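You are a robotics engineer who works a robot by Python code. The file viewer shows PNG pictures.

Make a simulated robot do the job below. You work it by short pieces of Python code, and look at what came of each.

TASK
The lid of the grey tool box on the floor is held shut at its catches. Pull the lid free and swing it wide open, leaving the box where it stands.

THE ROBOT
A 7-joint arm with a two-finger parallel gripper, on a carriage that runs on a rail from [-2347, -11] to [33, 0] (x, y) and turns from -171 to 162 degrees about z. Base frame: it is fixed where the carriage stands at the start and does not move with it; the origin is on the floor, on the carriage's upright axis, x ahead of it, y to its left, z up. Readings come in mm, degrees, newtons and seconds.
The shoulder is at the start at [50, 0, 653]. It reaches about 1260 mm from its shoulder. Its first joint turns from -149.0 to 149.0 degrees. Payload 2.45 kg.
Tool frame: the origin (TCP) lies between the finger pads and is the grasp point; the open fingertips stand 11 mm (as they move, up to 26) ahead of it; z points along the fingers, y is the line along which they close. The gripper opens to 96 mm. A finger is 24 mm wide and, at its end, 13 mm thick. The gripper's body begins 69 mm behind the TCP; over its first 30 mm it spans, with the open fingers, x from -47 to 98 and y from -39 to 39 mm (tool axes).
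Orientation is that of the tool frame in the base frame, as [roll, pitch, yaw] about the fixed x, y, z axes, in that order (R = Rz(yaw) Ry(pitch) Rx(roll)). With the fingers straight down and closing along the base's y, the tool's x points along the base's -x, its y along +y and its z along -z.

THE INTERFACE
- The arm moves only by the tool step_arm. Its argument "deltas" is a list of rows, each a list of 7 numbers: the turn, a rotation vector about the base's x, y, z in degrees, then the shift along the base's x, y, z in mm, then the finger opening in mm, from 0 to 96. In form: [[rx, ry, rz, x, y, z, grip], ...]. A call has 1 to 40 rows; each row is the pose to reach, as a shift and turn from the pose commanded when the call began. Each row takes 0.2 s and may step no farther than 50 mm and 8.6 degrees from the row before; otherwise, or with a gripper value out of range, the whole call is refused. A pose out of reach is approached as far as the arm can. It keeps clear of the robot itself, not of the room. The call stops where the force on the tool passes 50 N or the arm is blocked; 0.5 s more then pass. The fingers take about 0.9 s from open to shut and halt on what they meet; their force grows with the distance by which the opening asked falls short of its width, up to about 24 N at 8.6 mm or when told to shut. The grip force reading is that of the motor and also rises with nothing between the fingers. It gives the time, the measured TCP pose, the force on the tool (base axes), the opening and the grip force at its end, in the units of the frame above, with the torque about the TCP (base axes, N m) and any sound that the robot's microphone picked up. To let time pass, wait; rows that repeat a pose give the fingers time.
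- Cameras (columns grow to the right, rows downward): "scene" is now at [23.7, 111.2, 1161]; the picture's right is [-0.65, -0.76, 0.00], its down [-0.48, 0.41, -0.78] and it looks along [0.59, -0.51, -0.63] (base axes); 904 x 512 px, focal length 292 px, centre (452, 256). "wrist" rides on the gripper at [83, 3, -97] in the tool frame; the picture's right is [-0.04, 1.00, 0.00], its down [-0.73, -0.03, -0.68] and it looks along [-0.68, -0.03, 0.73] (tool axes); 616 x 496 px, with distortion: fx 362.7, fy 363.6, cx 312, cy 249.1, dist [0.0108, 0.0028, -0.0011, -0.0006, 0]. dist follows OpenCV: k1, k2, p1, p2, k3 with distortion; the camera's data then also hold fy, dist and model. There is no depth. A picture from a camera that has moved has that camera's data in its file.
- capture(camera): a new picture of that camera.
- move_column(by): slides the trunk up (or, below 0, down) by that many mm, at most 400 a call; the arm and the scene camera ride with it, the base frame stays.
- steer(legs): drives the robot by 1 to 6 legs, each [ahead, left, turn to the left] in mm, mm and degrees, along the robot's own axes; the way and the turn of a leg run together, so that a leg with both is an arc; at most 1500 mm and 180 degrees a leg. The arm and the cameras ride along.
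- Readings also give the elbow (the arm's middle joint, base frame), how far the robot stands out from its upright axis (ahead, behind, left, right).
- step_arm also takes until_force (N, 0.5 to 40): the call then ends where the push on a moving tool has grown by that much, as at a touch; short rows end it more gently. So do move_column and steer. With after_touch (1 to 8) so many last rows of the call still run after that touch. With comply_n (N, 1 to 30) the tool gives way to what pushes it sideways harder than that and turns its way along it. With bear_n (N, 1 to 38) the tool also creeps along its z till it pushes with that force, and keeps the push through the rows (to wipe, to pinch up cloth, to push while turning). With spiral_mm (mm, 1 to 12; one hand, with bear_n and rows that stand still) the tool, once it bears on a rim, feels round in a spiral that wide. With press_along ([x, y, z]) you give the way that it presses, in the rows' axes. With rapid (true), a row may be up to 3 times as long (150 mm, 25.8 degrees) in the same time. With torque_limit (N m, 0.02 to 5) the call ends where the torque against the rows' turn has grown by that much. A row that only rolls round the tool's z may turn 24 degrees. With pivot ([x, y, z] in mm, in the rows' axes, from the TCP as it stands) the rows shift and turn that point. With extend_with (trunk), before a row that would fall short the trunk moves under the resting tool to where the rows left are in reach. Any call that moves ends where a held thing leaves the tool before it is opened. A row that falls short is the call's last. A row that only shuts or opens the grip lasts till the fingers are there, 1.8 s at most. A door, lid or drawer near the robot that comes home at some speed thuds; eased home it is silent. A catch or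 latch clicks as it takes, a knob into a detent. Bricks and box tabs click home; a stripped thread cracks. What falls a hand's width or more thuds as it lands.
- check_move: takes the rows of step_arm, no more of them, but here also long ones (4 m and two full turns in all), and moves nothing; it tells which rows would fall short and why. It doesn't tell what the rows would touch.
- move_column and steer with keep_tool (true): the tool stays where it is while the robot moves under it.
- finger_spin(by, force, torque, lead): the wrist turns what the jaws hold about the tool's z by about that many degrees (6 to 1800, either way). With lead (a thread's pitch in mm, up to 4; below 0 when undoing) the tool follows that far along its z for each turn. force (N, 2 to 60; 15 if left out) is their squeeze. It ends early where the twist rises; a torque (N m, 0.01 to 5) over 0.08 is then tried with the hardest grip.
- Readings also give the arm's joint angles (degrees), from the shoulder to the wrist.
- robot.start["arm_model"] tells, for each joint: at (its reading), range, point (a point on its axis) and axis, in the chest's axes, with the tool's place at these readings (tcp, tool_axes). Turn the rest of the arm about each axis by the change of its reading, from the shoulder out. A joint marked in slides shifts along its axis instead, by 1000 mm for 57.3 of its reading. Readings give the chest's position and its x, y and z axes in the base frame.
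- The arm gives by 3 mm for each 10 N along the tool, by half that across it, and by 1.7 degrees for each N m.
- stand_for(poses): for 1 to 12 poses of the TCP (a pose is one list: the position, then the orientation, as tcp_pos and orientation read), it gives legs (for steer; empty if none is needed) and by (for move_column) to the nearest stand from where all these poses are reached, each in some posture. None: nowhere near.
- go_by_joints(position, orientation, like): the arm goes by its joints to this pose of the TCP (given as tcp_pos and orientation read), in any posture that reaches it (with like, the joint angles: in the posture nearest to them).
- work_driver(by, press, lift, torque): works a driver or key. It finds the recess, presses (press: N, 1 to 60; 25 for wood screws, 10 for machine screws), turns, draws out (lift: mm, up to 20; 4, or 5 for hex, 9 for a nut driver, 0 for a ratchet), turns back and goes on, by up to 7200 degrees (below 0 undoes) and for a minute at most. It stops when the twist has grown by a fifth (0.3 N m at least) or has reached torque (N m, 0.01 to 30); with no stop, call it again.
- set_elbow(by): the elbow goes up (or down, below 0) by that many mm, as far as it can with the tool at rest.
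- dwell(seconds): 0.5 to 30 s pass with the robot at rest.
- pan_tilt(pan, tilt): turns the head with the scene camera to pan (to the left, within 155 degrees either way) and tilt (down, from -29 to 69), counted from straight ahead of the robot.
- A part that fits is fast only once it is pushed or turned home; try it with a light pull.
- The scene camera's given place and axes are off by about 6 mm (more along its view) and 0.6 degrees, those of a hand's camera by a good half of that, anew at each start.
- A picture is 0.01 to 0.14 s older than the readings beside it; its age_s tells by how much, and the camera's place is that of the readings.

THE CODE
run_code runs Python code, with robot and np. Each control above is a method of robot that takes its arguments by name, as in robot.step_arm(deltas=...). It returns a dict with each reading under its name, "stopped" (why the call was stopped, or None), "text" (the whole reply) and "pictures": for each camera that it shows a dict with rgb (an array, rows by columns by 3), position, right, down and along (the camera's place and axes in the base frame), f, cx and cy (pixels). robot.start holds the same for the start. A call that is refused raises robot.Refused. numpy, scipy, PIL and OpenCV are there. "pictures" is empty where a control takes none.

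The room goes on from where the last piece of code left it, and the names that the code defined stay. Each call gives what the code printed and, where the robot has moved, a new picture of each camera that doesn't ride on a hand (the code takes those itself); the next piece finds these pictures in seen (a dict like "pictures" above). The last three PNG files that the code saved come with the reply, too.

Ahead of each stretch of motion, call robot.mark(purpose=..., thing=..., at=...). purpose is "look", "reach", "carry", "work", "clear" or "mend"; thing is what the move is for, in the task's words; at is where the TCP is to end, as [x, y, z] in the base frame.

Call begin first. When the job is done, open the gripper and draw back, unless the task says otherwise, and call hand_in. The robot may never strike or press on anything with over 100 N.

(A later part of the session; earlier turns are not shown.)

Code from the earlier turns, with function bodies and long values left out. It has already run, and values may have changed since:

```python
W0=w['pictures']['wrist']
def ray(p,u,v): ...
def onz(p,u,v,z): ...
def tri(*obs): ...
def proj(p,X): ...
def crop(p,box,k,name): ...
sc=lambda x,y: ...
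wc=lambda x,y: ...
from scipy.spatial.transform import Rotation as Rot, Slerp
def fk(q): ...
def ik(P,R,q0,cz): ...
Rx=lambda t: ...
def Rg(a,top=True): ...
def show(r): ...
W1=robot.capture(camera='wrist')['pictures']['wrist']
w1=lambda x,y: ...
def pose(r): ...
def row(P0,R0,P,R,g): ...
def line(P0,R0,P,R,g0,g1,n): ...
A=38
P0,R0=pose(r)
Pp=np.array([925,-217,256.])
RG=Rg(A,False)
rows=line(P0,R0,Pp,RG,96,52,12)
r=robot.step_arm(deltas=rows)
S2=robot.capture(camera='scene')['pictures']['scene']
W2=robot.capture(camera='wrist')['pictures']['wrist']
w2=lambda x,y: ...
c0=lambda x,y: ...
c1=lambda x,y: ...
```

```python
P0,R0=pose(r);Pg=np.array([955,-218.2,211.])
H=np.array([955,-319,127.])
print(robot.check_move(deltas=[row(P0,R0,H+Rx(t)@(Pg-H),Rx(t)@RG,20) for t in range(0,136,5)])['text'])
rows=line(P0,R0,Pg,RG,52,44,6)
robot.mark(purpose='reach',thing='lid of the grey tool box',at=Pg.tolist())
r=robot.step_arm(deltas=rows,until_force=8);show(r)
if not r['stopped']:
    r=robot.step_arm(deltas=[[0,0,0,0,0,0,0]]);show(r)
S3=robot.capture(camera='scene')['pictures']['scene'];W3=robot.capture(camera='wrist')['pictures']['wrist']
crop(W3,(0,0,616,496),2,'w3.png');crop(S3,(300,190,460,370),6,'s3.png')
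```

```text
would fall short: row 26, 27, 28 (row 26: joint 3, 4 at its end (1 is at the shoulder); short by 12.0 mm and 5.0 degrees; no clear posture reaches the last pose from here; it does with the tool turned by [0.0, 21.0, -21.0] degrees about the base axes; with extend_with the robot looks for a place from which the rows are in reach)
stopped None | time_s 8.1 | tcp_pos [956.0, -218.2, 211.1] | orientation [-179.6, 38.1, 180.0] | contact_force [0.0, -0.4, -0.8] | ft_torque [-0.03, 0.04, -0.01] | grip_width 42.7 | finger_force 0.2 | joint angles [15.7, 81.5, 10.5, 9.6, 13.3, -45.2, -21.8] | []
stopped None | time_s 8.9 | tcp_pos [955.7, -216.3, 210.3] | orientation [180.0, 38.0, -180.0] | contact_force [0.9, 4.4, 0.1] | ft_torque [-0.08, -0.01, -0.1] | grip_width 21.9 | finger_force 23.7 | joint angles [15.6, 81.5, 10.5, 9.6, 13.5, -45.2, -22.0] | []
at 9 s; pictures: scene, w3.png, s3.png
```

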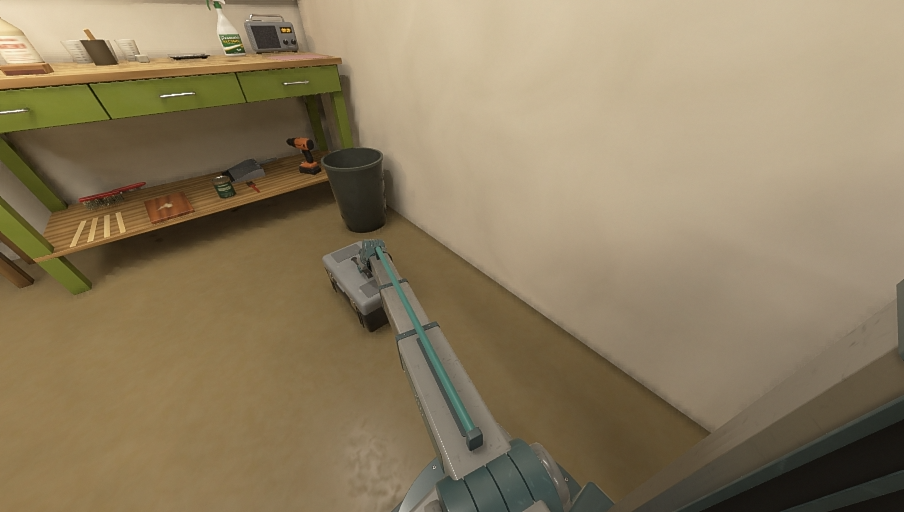

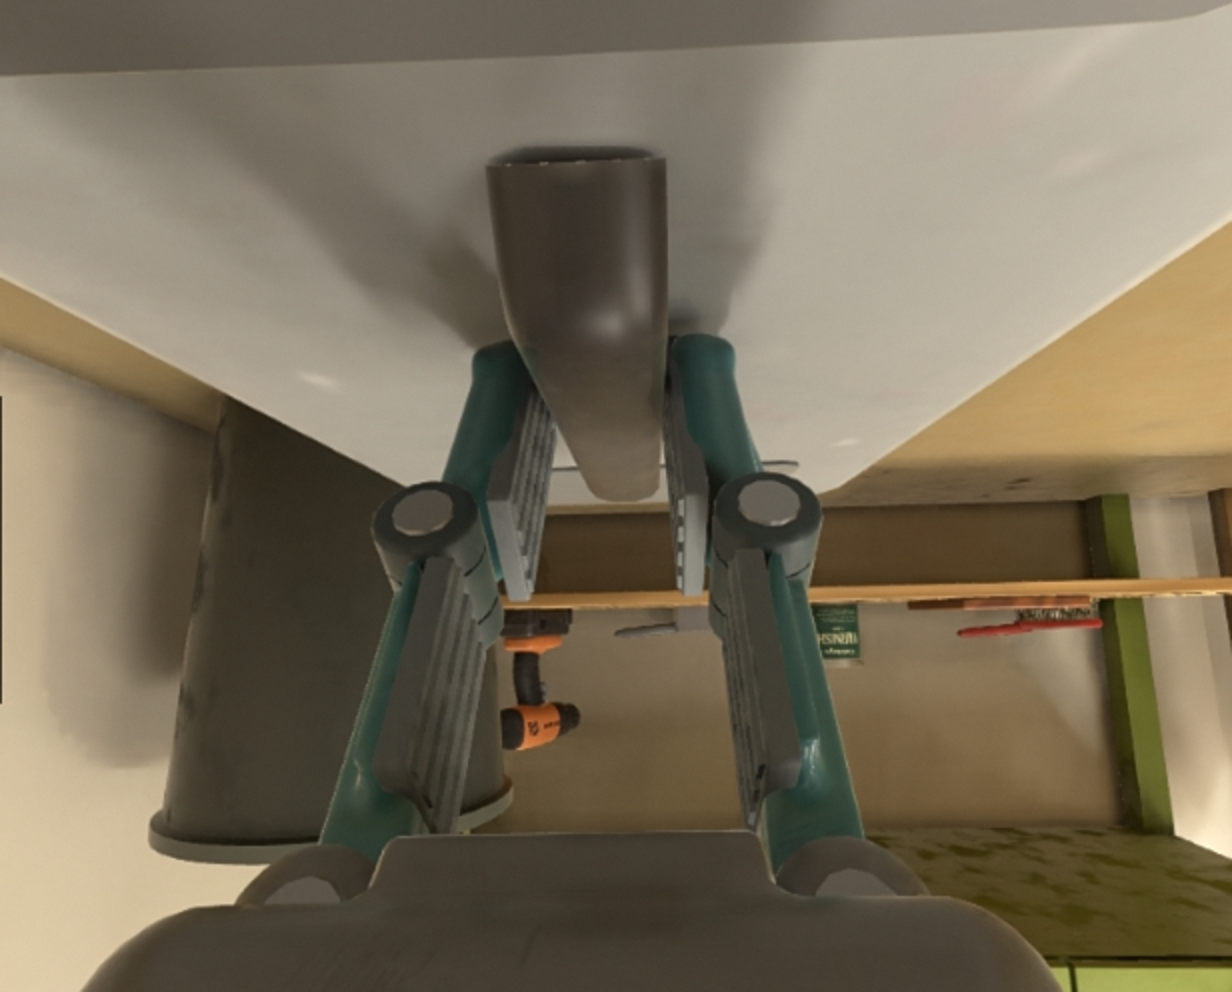

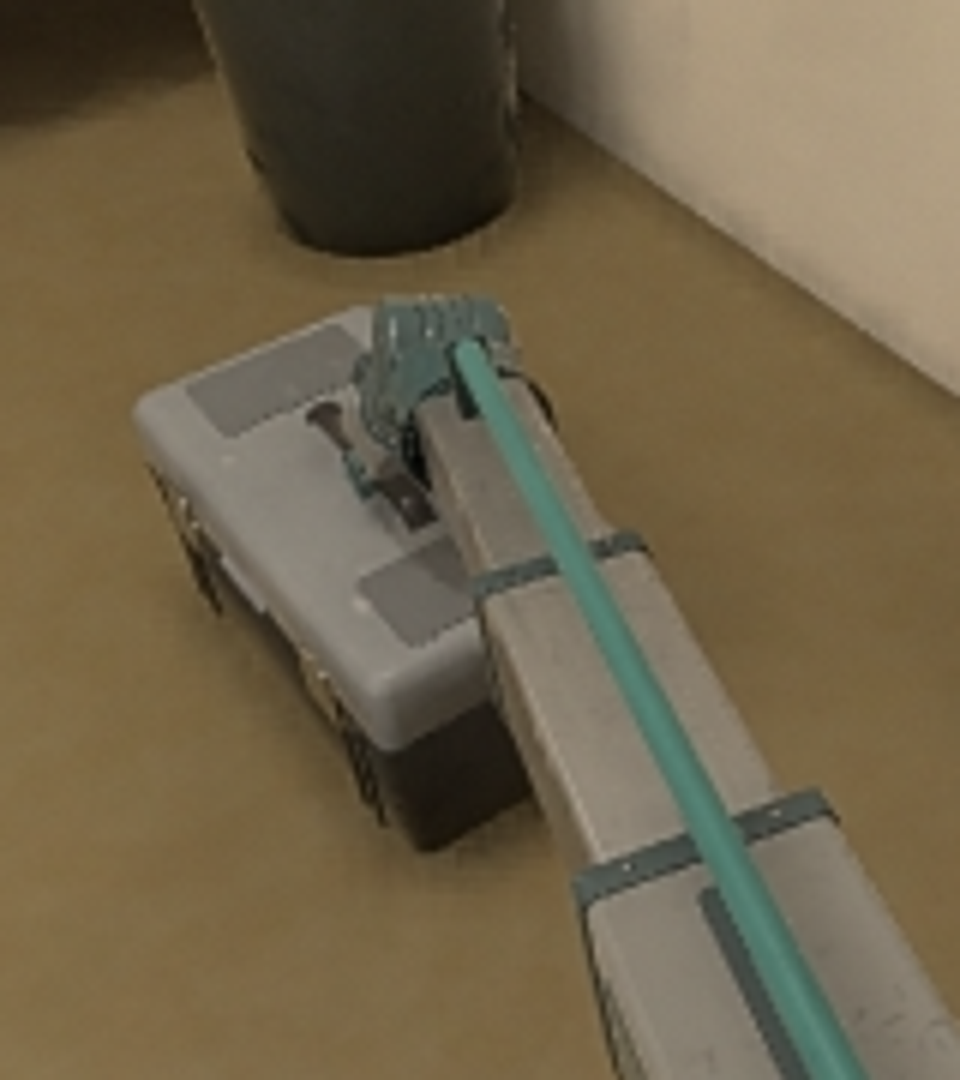

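```python
G0,_=pose(r);H=np.array([G0[0],-317.5,127.])
arc=lambda t:H+Rx(t)@(G0-H)
rows=[]
for t,ylag in ((1,2.2),(2,3.2),(3,3.5),(4,3),(5.5,2.2),(7,1.5),(8.5,1.2),(10,1)):
    rows.append([t,0,0,*map(float,arc(t)-G0+[0,ylag,0]),0])
robot.mark(purpose='work',thing='lid of the grey tool box',at=arc(10).tolist())
r=robot.step_arm(deltas=rows,until_force=32);print(r['text']);print(arc(10))
def pics(n):
    S=robot.capture(camera='scene')['pictures']['scene'];W=robot.capture(camera='wrist')['pictures']['wrist']
    crop(W,(0,0,616,496),2,f'w{n}.png');crop(S,(300,190,460,370),6,f's{n}.png');return S,W
S4,W4=pics(4)
```

```text
time_s: 11.1
tcp_pos: [955.3, -230.5, 225.2]
orientation: [167.5, 37.4, 172.4]
contact_force: [2.0, 4.3, -2.6]
ft_torque: [0.01, 0.01, 0.3]
grip_width: 21.9
finger_force: 23.6
joint angles: [18.6, 82.5, 10.8, 9.9, 25.1, -50.4, -25.9]
elbow: [726.3, -227.5, 406.7]
joints allow a turn about the tool's z of: [190.0, -140.0]
trunk travel left (down, up): [-5.0, 705.0]
robot x, y, heading: [-1.3, -1.3, -0.4]
stands out: [981.0, 2557.0, 277.0, 316.0]
chest position: [0.4, 0.2, 500.7]
chest axes: [[1.0, 0.0001, -0.0002], [-0.0001, 1.0, 0.0], [0.0002, 0.0, 1.0]]
head pan, tilt: [-40.5, 38.7]
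[ 955.7 -232.3  226.6]
at 11 s; pictures: scene, w4.png, s4.png
```

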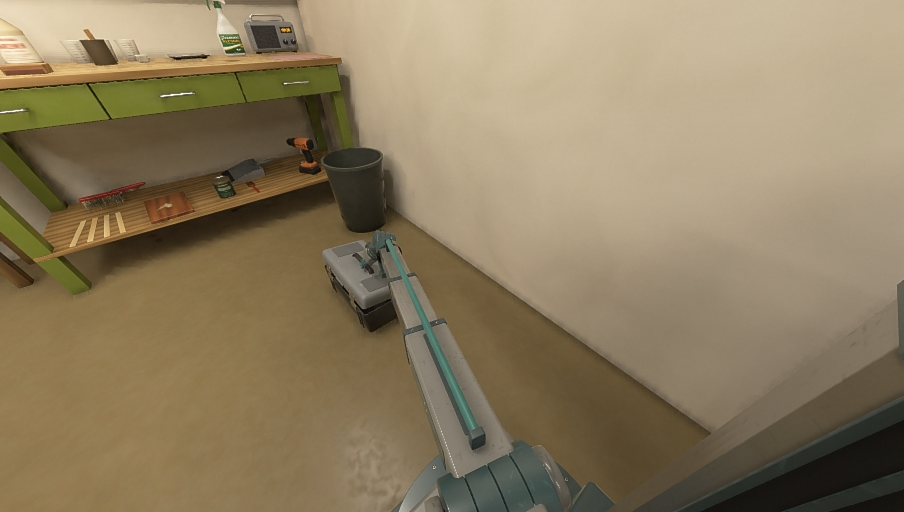

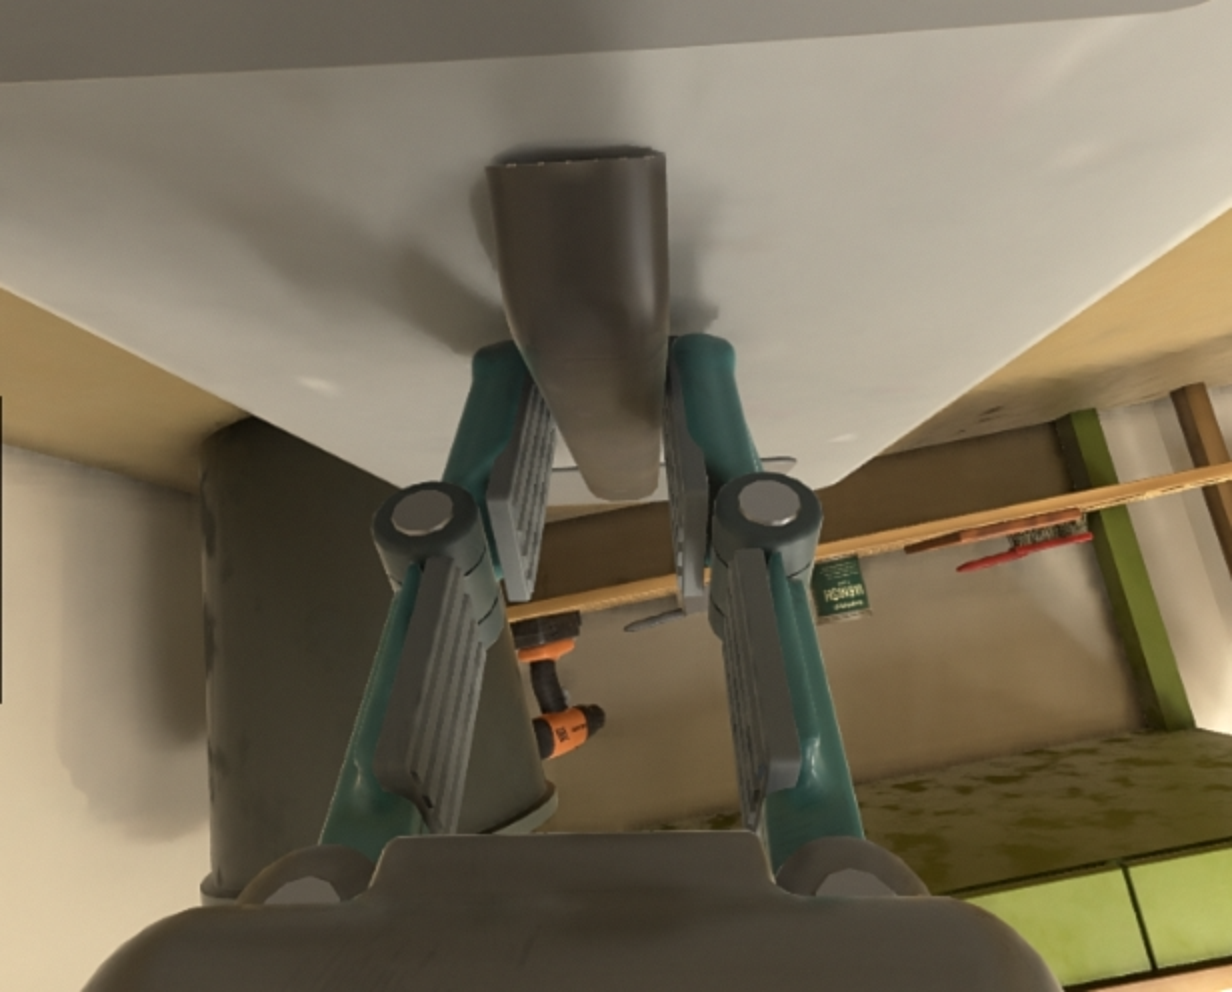

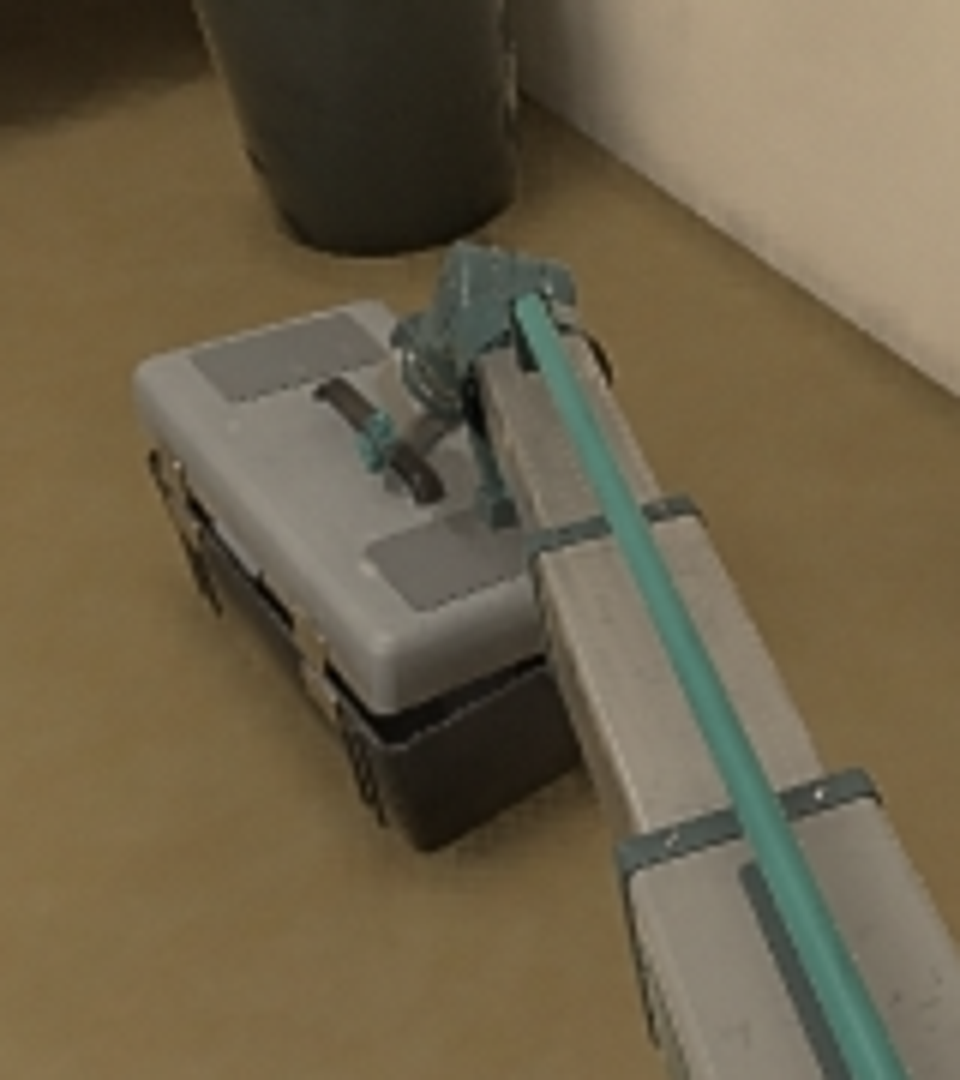

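```python
def swing(t0,t1,n,corr=np.zeros(3)):
    return [[float(t-t0),0,0,*map(float,arc(t)-arc(t0)+corr*(t-t0)/(t1-t0)),0] for t in np.linspace(t0,t1,n+1)[1:]]
def state(r):
    P,R=pose(r);t=Rot.from_matrix(R@RG.T).as_rotvec(degrees=True);u=(P-H)*[0,1,1];rad=np.linalg.norm(u);u/=rad;tn=np.cross([1,0,0],u);F=np.array(r['contact_force'])
    print('turn',t,'radius %.1f'%rad,'pos angle %.1f'%(np.degrees(np.arctan2(u[2],u[1])-np.arctan2(*(G0-H)[[2,1]]))%360),'F radial %.1f tangential %.1f'%(F@u,F@tn))
robot.mark(purpose='work',thing='lid of the grey tool box',at=arc(55).tolist())
r=robot.step_arm(deltas=swing(10,55,15),until_force=14);show(r);state(r)
S5,W5=pics(5)
```

```text
stopped None | time_s 15.8 | tcp_pos [956.6, -327.4, 260.4] | orientation [118.7, 20.9, 147.1] | contact_force [3.3, 1.7, 6.0] | ft_torque [0.07, -0.1, 0.04] | grip_width 21.9 | finger_force 23.8 | joint angles [31.2, 80.9, 13.4, 12.6, 64.7, -74.6, -26.2] | []
turn [55.  -0.4 -0.1] radius 133.8 pos angle 54.8 F radial 5.9 tangential -2.1
at 16 s; pictures: scene, w5.png, s5.png
```

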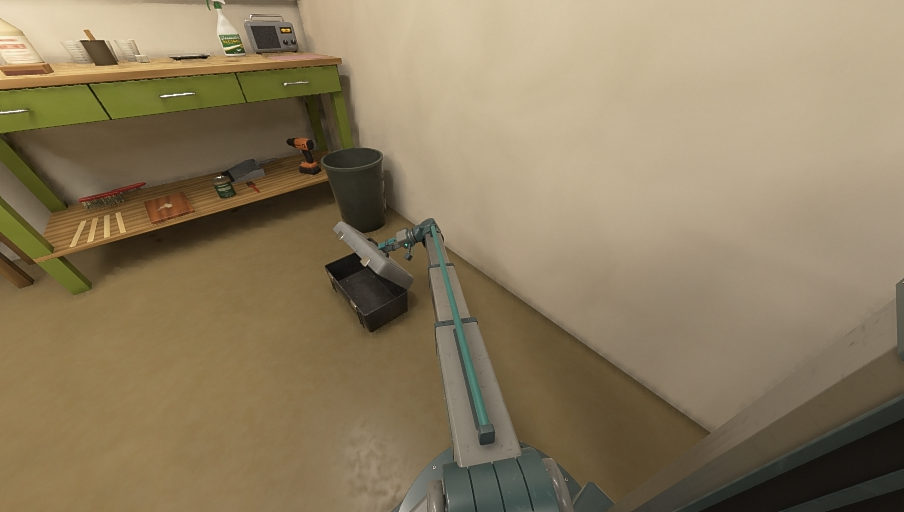

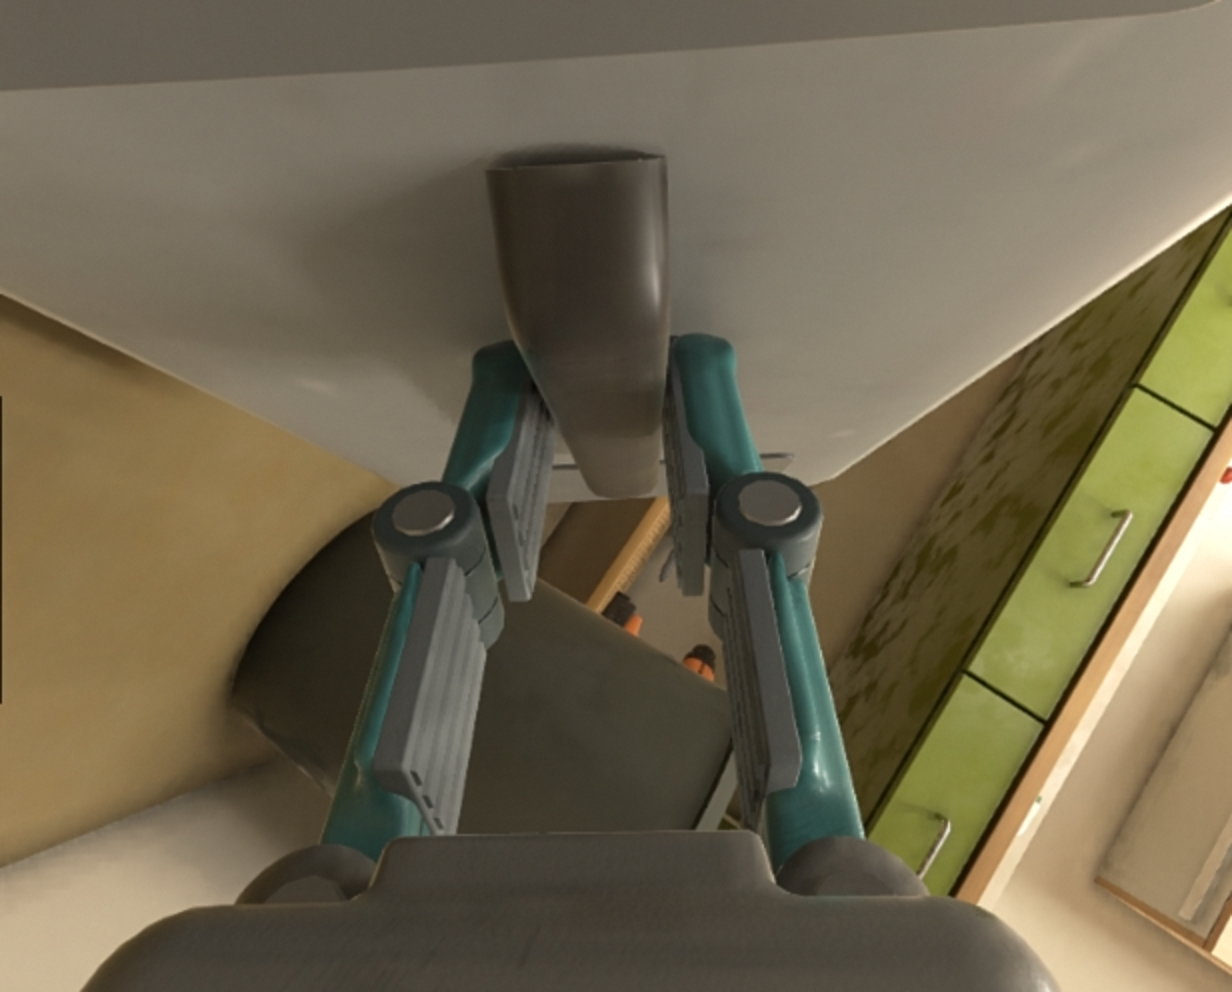

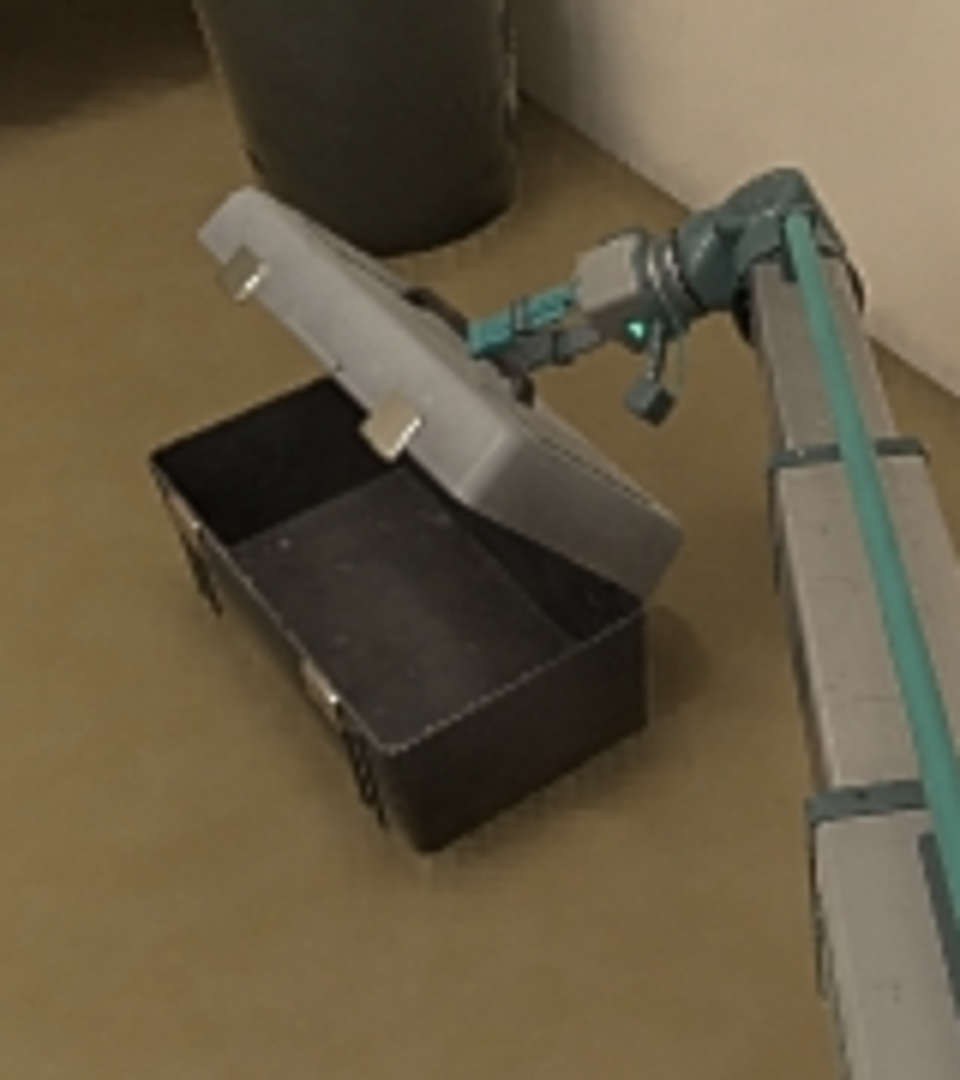

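```python
P5,R5=pose(r);H=np.array([G0[0],-319,130.5])
ts=list(np.arange(58,95,3.))+list(np.arange(96,119.1,1.))
rows=[[float(t-55),0,0,*map(float,H+Rx(t-55)@(P5-H)-P5+np.array([1,0,1.8])*min(1,(t-55)/20)),0] for t in ts]
print(len(rows),robot.check_move(deltas=rows)['text'])
robot.mark(purpose='work',thing='lid of the grey tool box',at=(H+Rx(55)@(P5-H)).tolist())
r=robot.step_arm(deltas=rows,until_force=5);show(r);state(r)
S6,W6=pics(6)
```

```text
37 every row is in reach
stopped stopped in row 13: the force on the tool changed by as much as was asked; the commanded pose now lies on the row's line, as far along as the tool got | time_s 19.9 | tcp_pos [957.1, -402.9, 233.0] | orientation [90.4, 0.4, 141.6] | contact_force [-0.2, -2.0, -0.6] | ft_torque [0.04, -0.05, 0.0] | grip_width 21.9 | finger_force 24.4 | joint angles [36.6, 74.5, 15.8, 15.0, 90.1, -88.1, -15.9] | []
turn [89.4 -0.4 -0.3] radius 132.5 pos angle 91.5 F radial 0.8 tangential 1.9
at 20 s; pictures: scene, w6.png, s6.png
```

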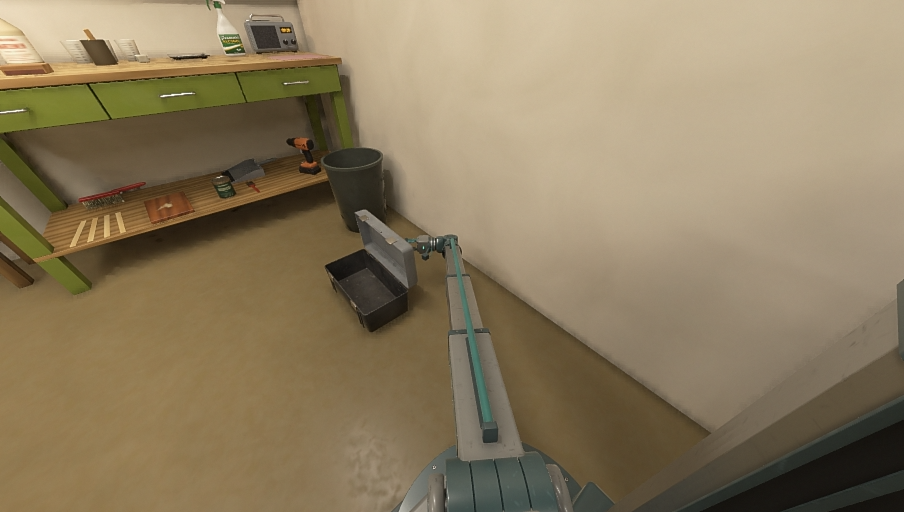

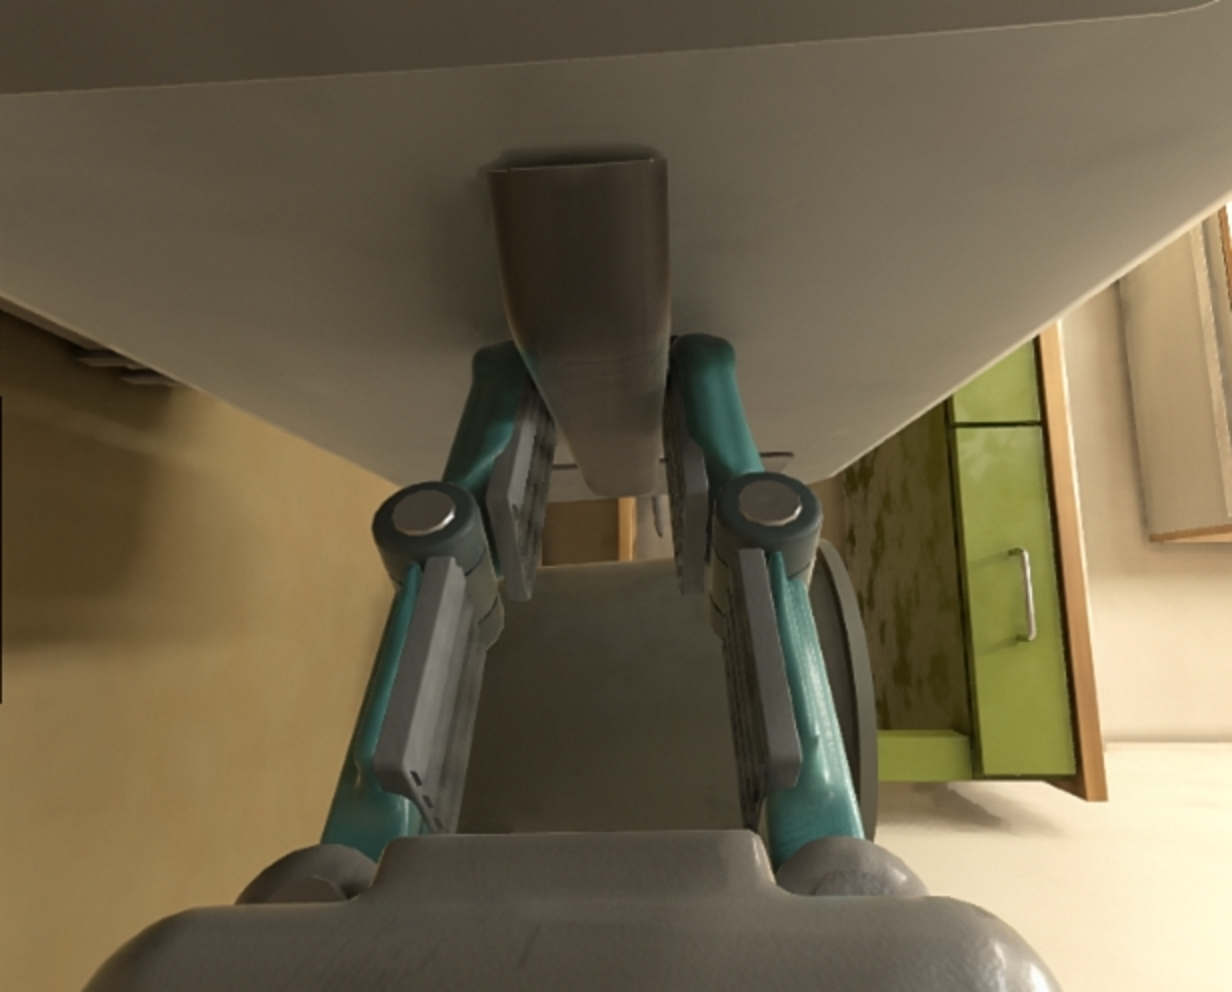

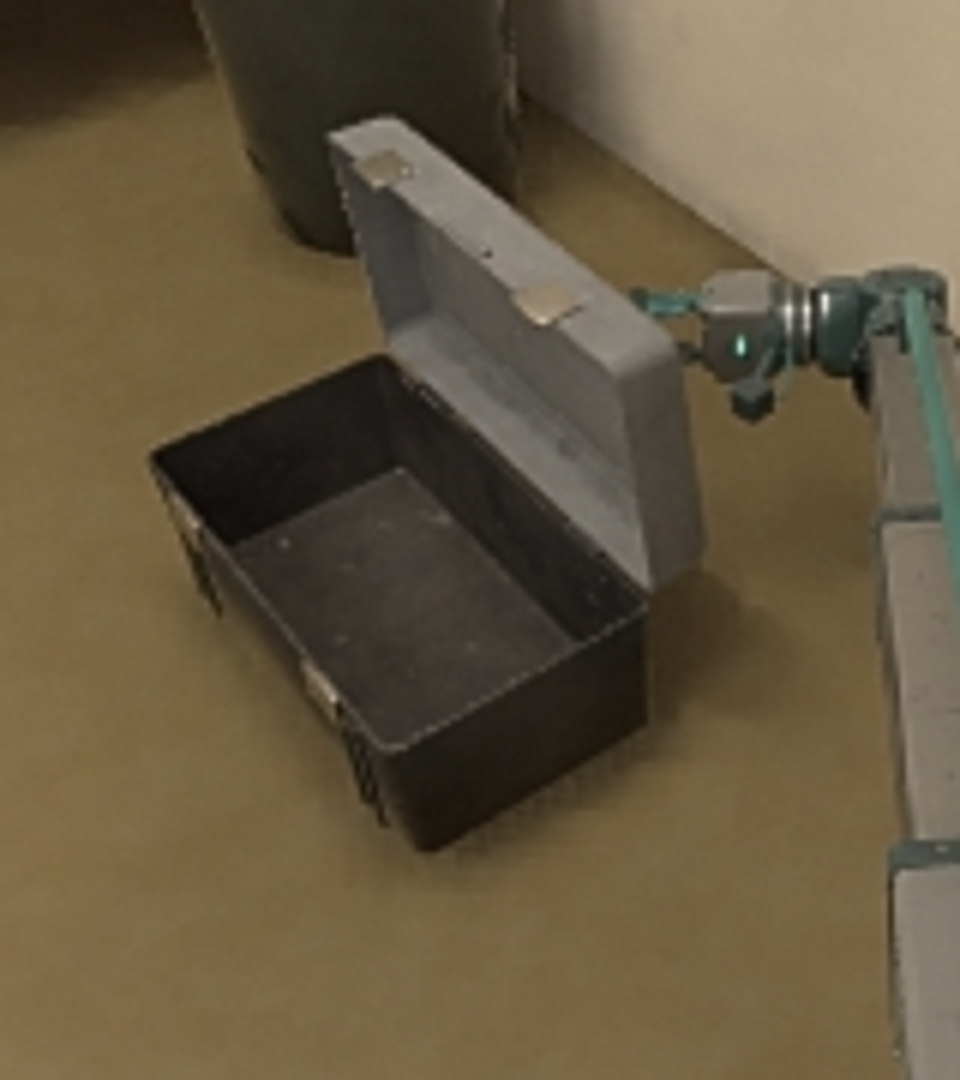

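```python
P6,R6=pose(r)
rows=[[float(t),0,0,*map(float,H+Rx(t)@(P6-H)-P6),0] for t in np.arange(1.5,30.1,1.5)]
robot.mark(purpose='work',thing='lid of the grey tool box',at=(H+Rx(20)@(P6-H)).tolist())
r=robot.step_arm(deltas=rows,until_force=5);show(r);state(r)
S7,W7=pics(7)
```

```text
stopped stopped in row 15: the force on the tool changed by as much as was asked; the commanded pose now lies on the row's line, as far along as the tool got | time_s 23.4 | tcp_pos [956.3, -432.6, 203.5] | orientation [75.5, -10.6, 143.1] | contact_force [-0.4, 0.9, 1.2] | ft_torque [0.14, -0.05, 0.0] | grip_width 21.9 | finger_force 23.8 | joint angles [37.5, 70.2, 16.9, 16.1, 104.2, -92.9, -8.8] | []
turn [107.9  -0.6   0.1] radius 135.0 pos angle 109.4 F radial -0.1 tangential -1.5
at 23 s; pictures: scene, w7.png, s7.png
```

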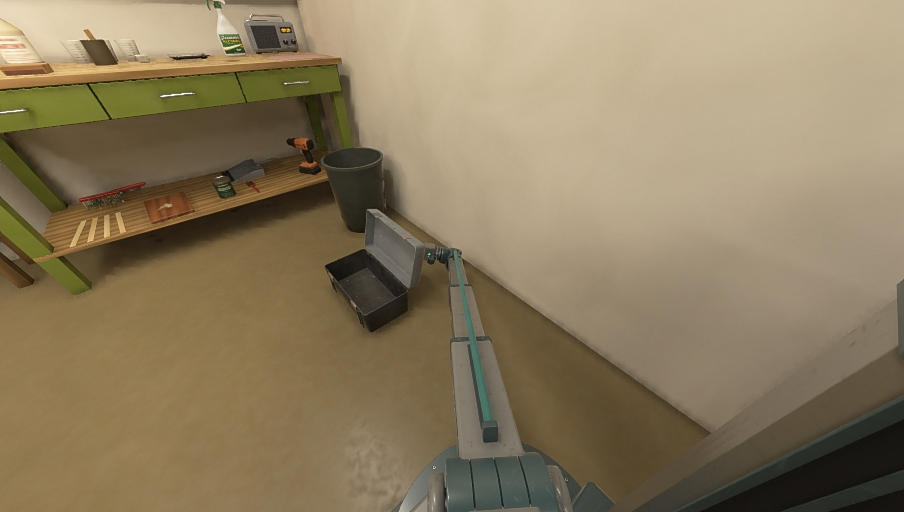

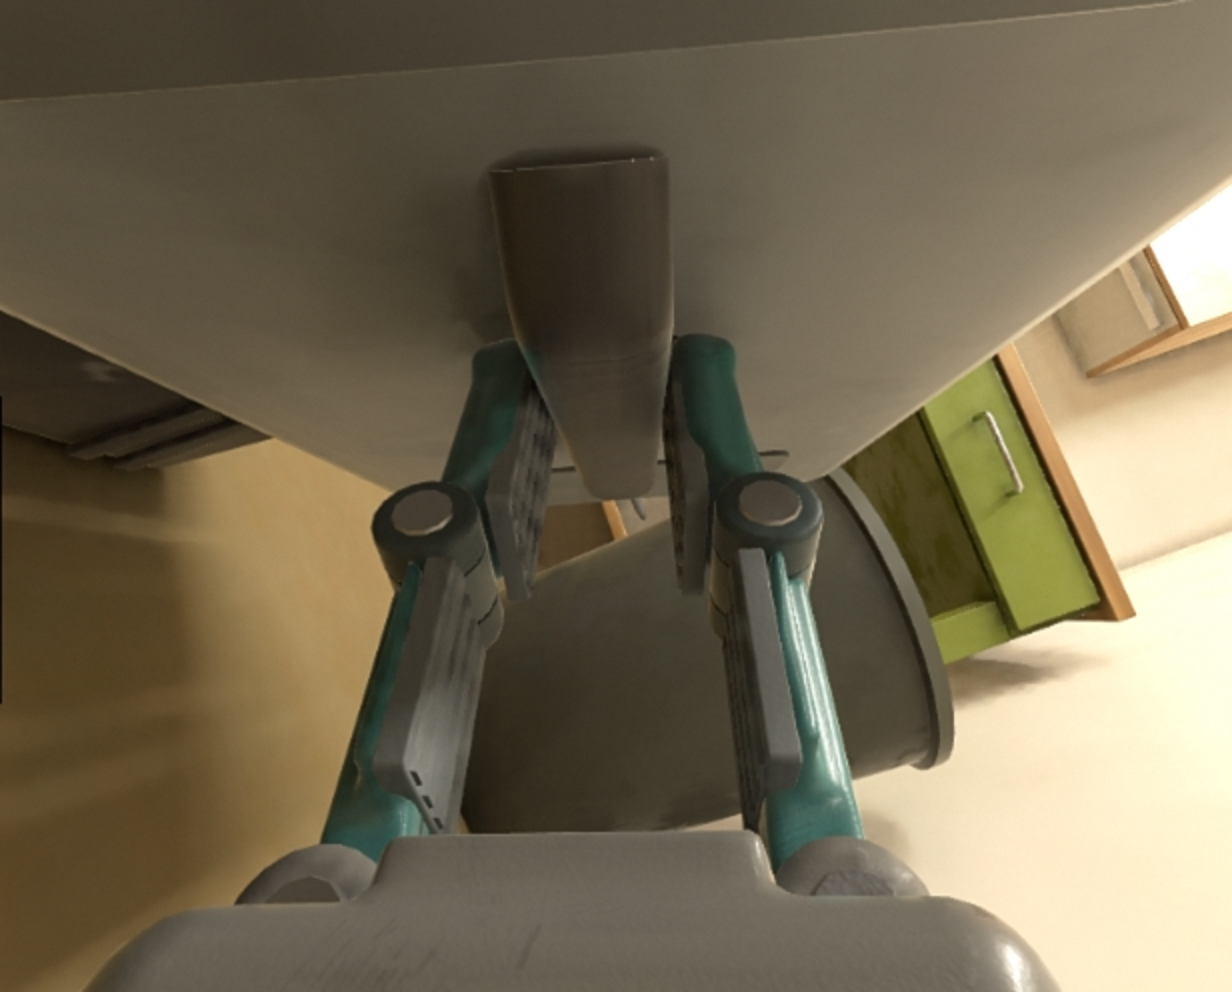

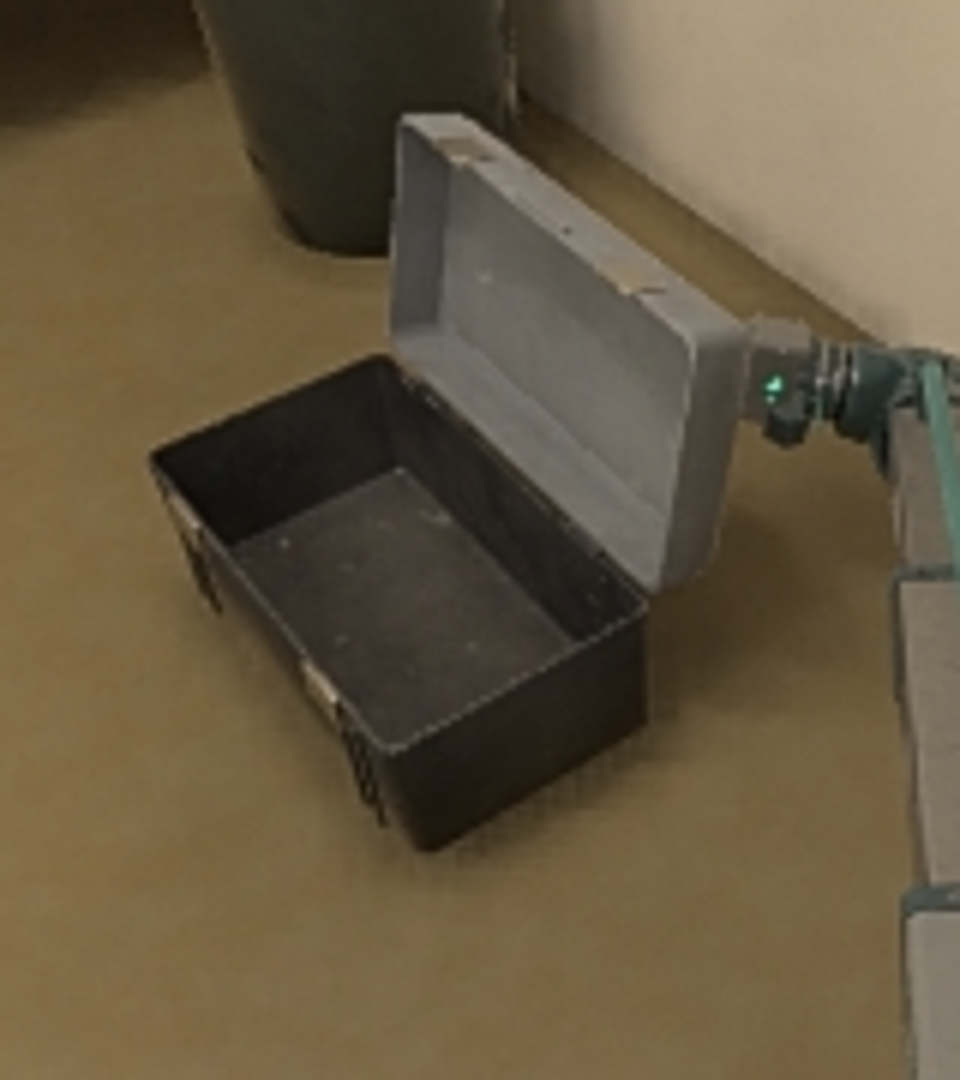

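```python
from scipy.interpolate import PchipInterpolator
P7,R7=pose(r)
f=PchipInterpolator([0,3,7,11,13],[[0,0,0],[-22,-22,-7],[-120,-34,8],[-240,-30,62],[-265,-28,75]])
rows=[[0,0,0,0,0,0,56]]+[[0,0,0,*map(float,f(i)),float(np.interp(i,[3,9],[56,96]))] for i in range(1,14)]
c=robot.check_move(deltas=rows)['text'];print(c)
if 'every row' in c:
    robot.mark(purpose='clear',thing='lid of the grey tool box',at=(P7+f(13)).tolist())
    r=robot.step_arm(deltas=rows);print(r['text'])
S8,W8=pics(8)
```

```text
every row is in reach
time_s: 27.2
tcp_pos: [692.3, -458.8, 277.7]
orientation: [76.1, -10.6, 142.8]
contact_force: [0.3, -0.2, 0.0]
ft_torque: [0.01, -0.02, -0.01]
grip_width: 95.4
finger_force: 0.0
joint angles: [50.8, 71.1, 11.5, 10.7, 99.9, -104.6, -5.3]
elbow: [496.6, -547.4, 259.1]
joints allow a turn about the tool's z of: [170.0, -160.0]
trunk travel left (down, up): [-6.0, 704.0]
robot x, y, heading: [-1.3, -1.3, -0.4]
stands out: [707.0, 2557.0, 277.0, 683.0]
chest position: [0.3, 0.2, 500.7]
chest axes: [[1.0, 0.0, 0.0], [0.0, 1.0, 0.0], [0.0, 0.0, 1.0]]
head pan, tilt: [-40.5, 38.7]
at 27 s; pictures: scene, w8.png, s8.png
```

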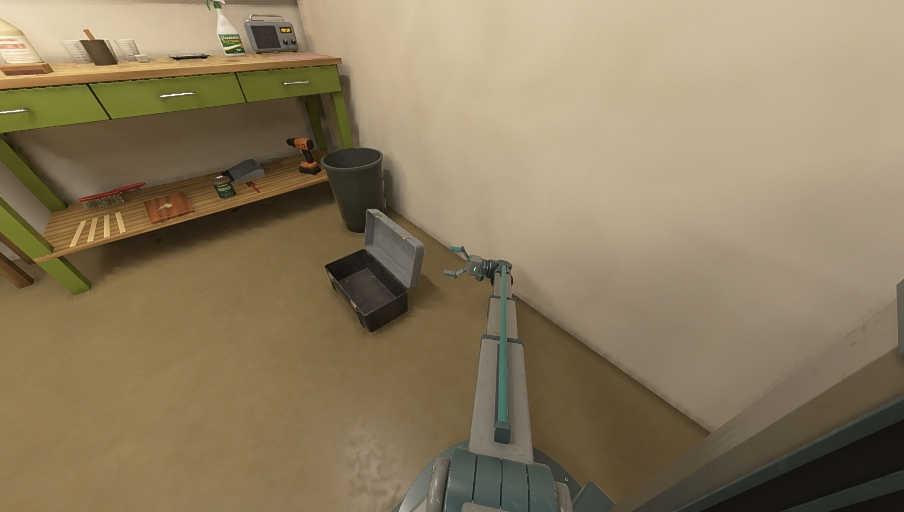

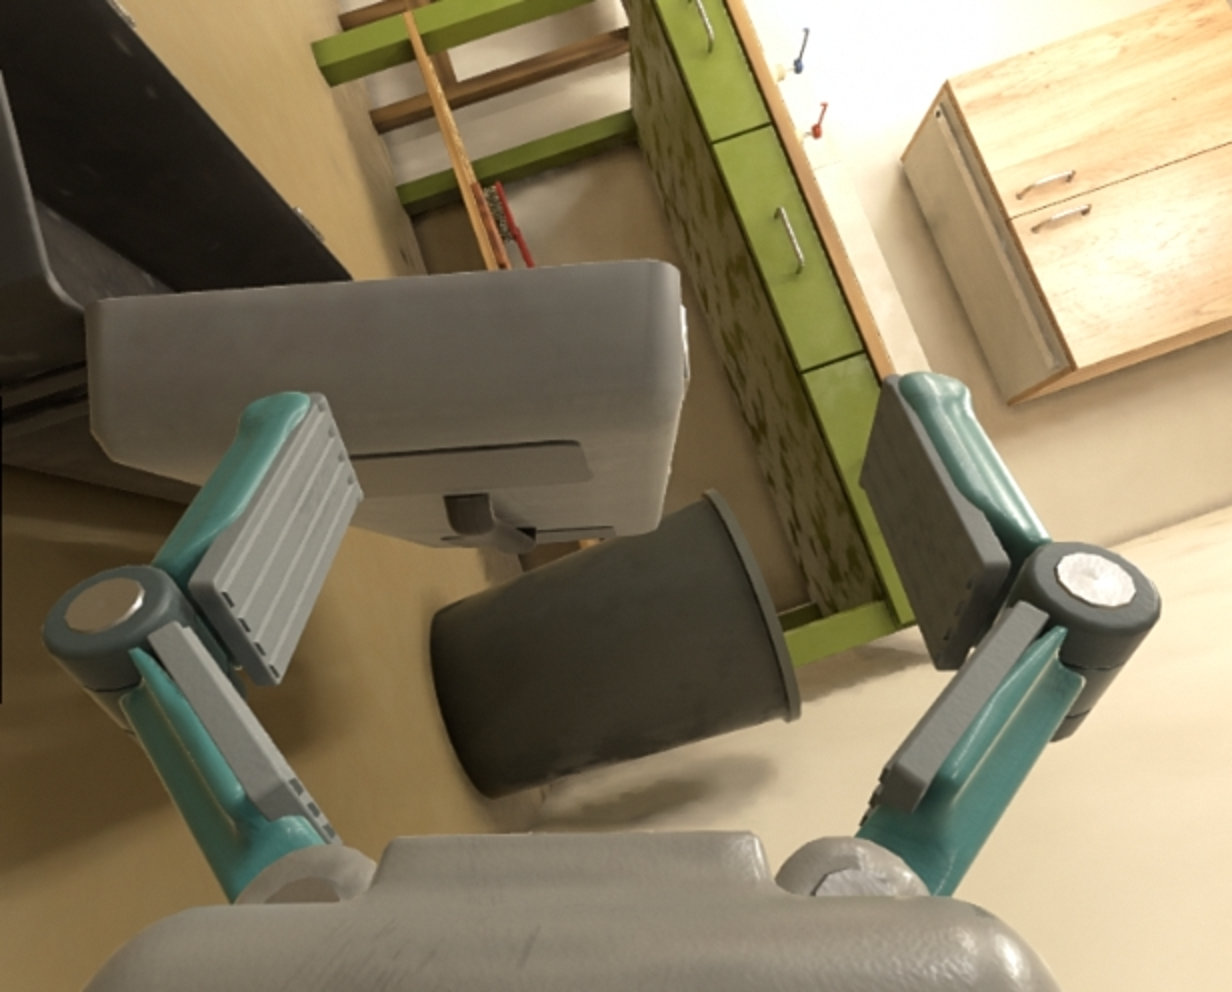

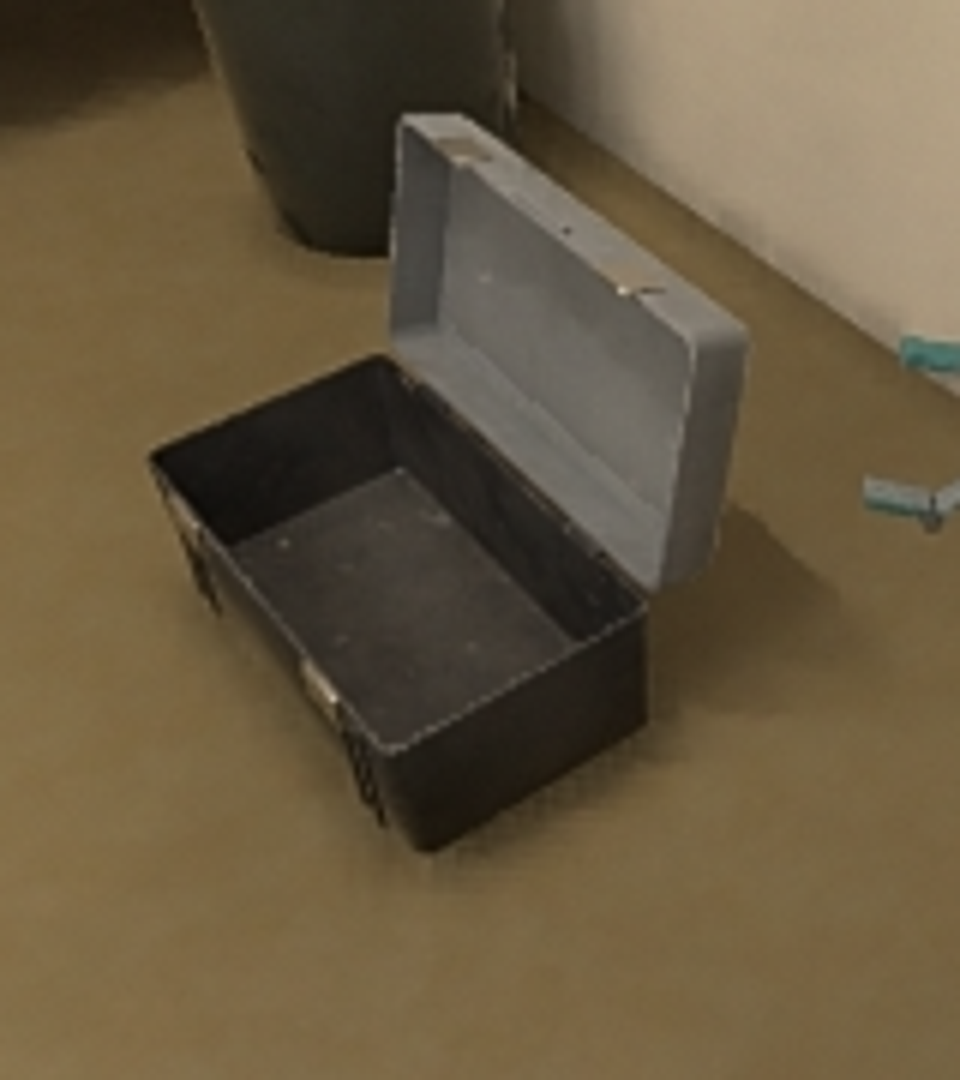

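Request:
hand_in()

```text
Handed in.
```

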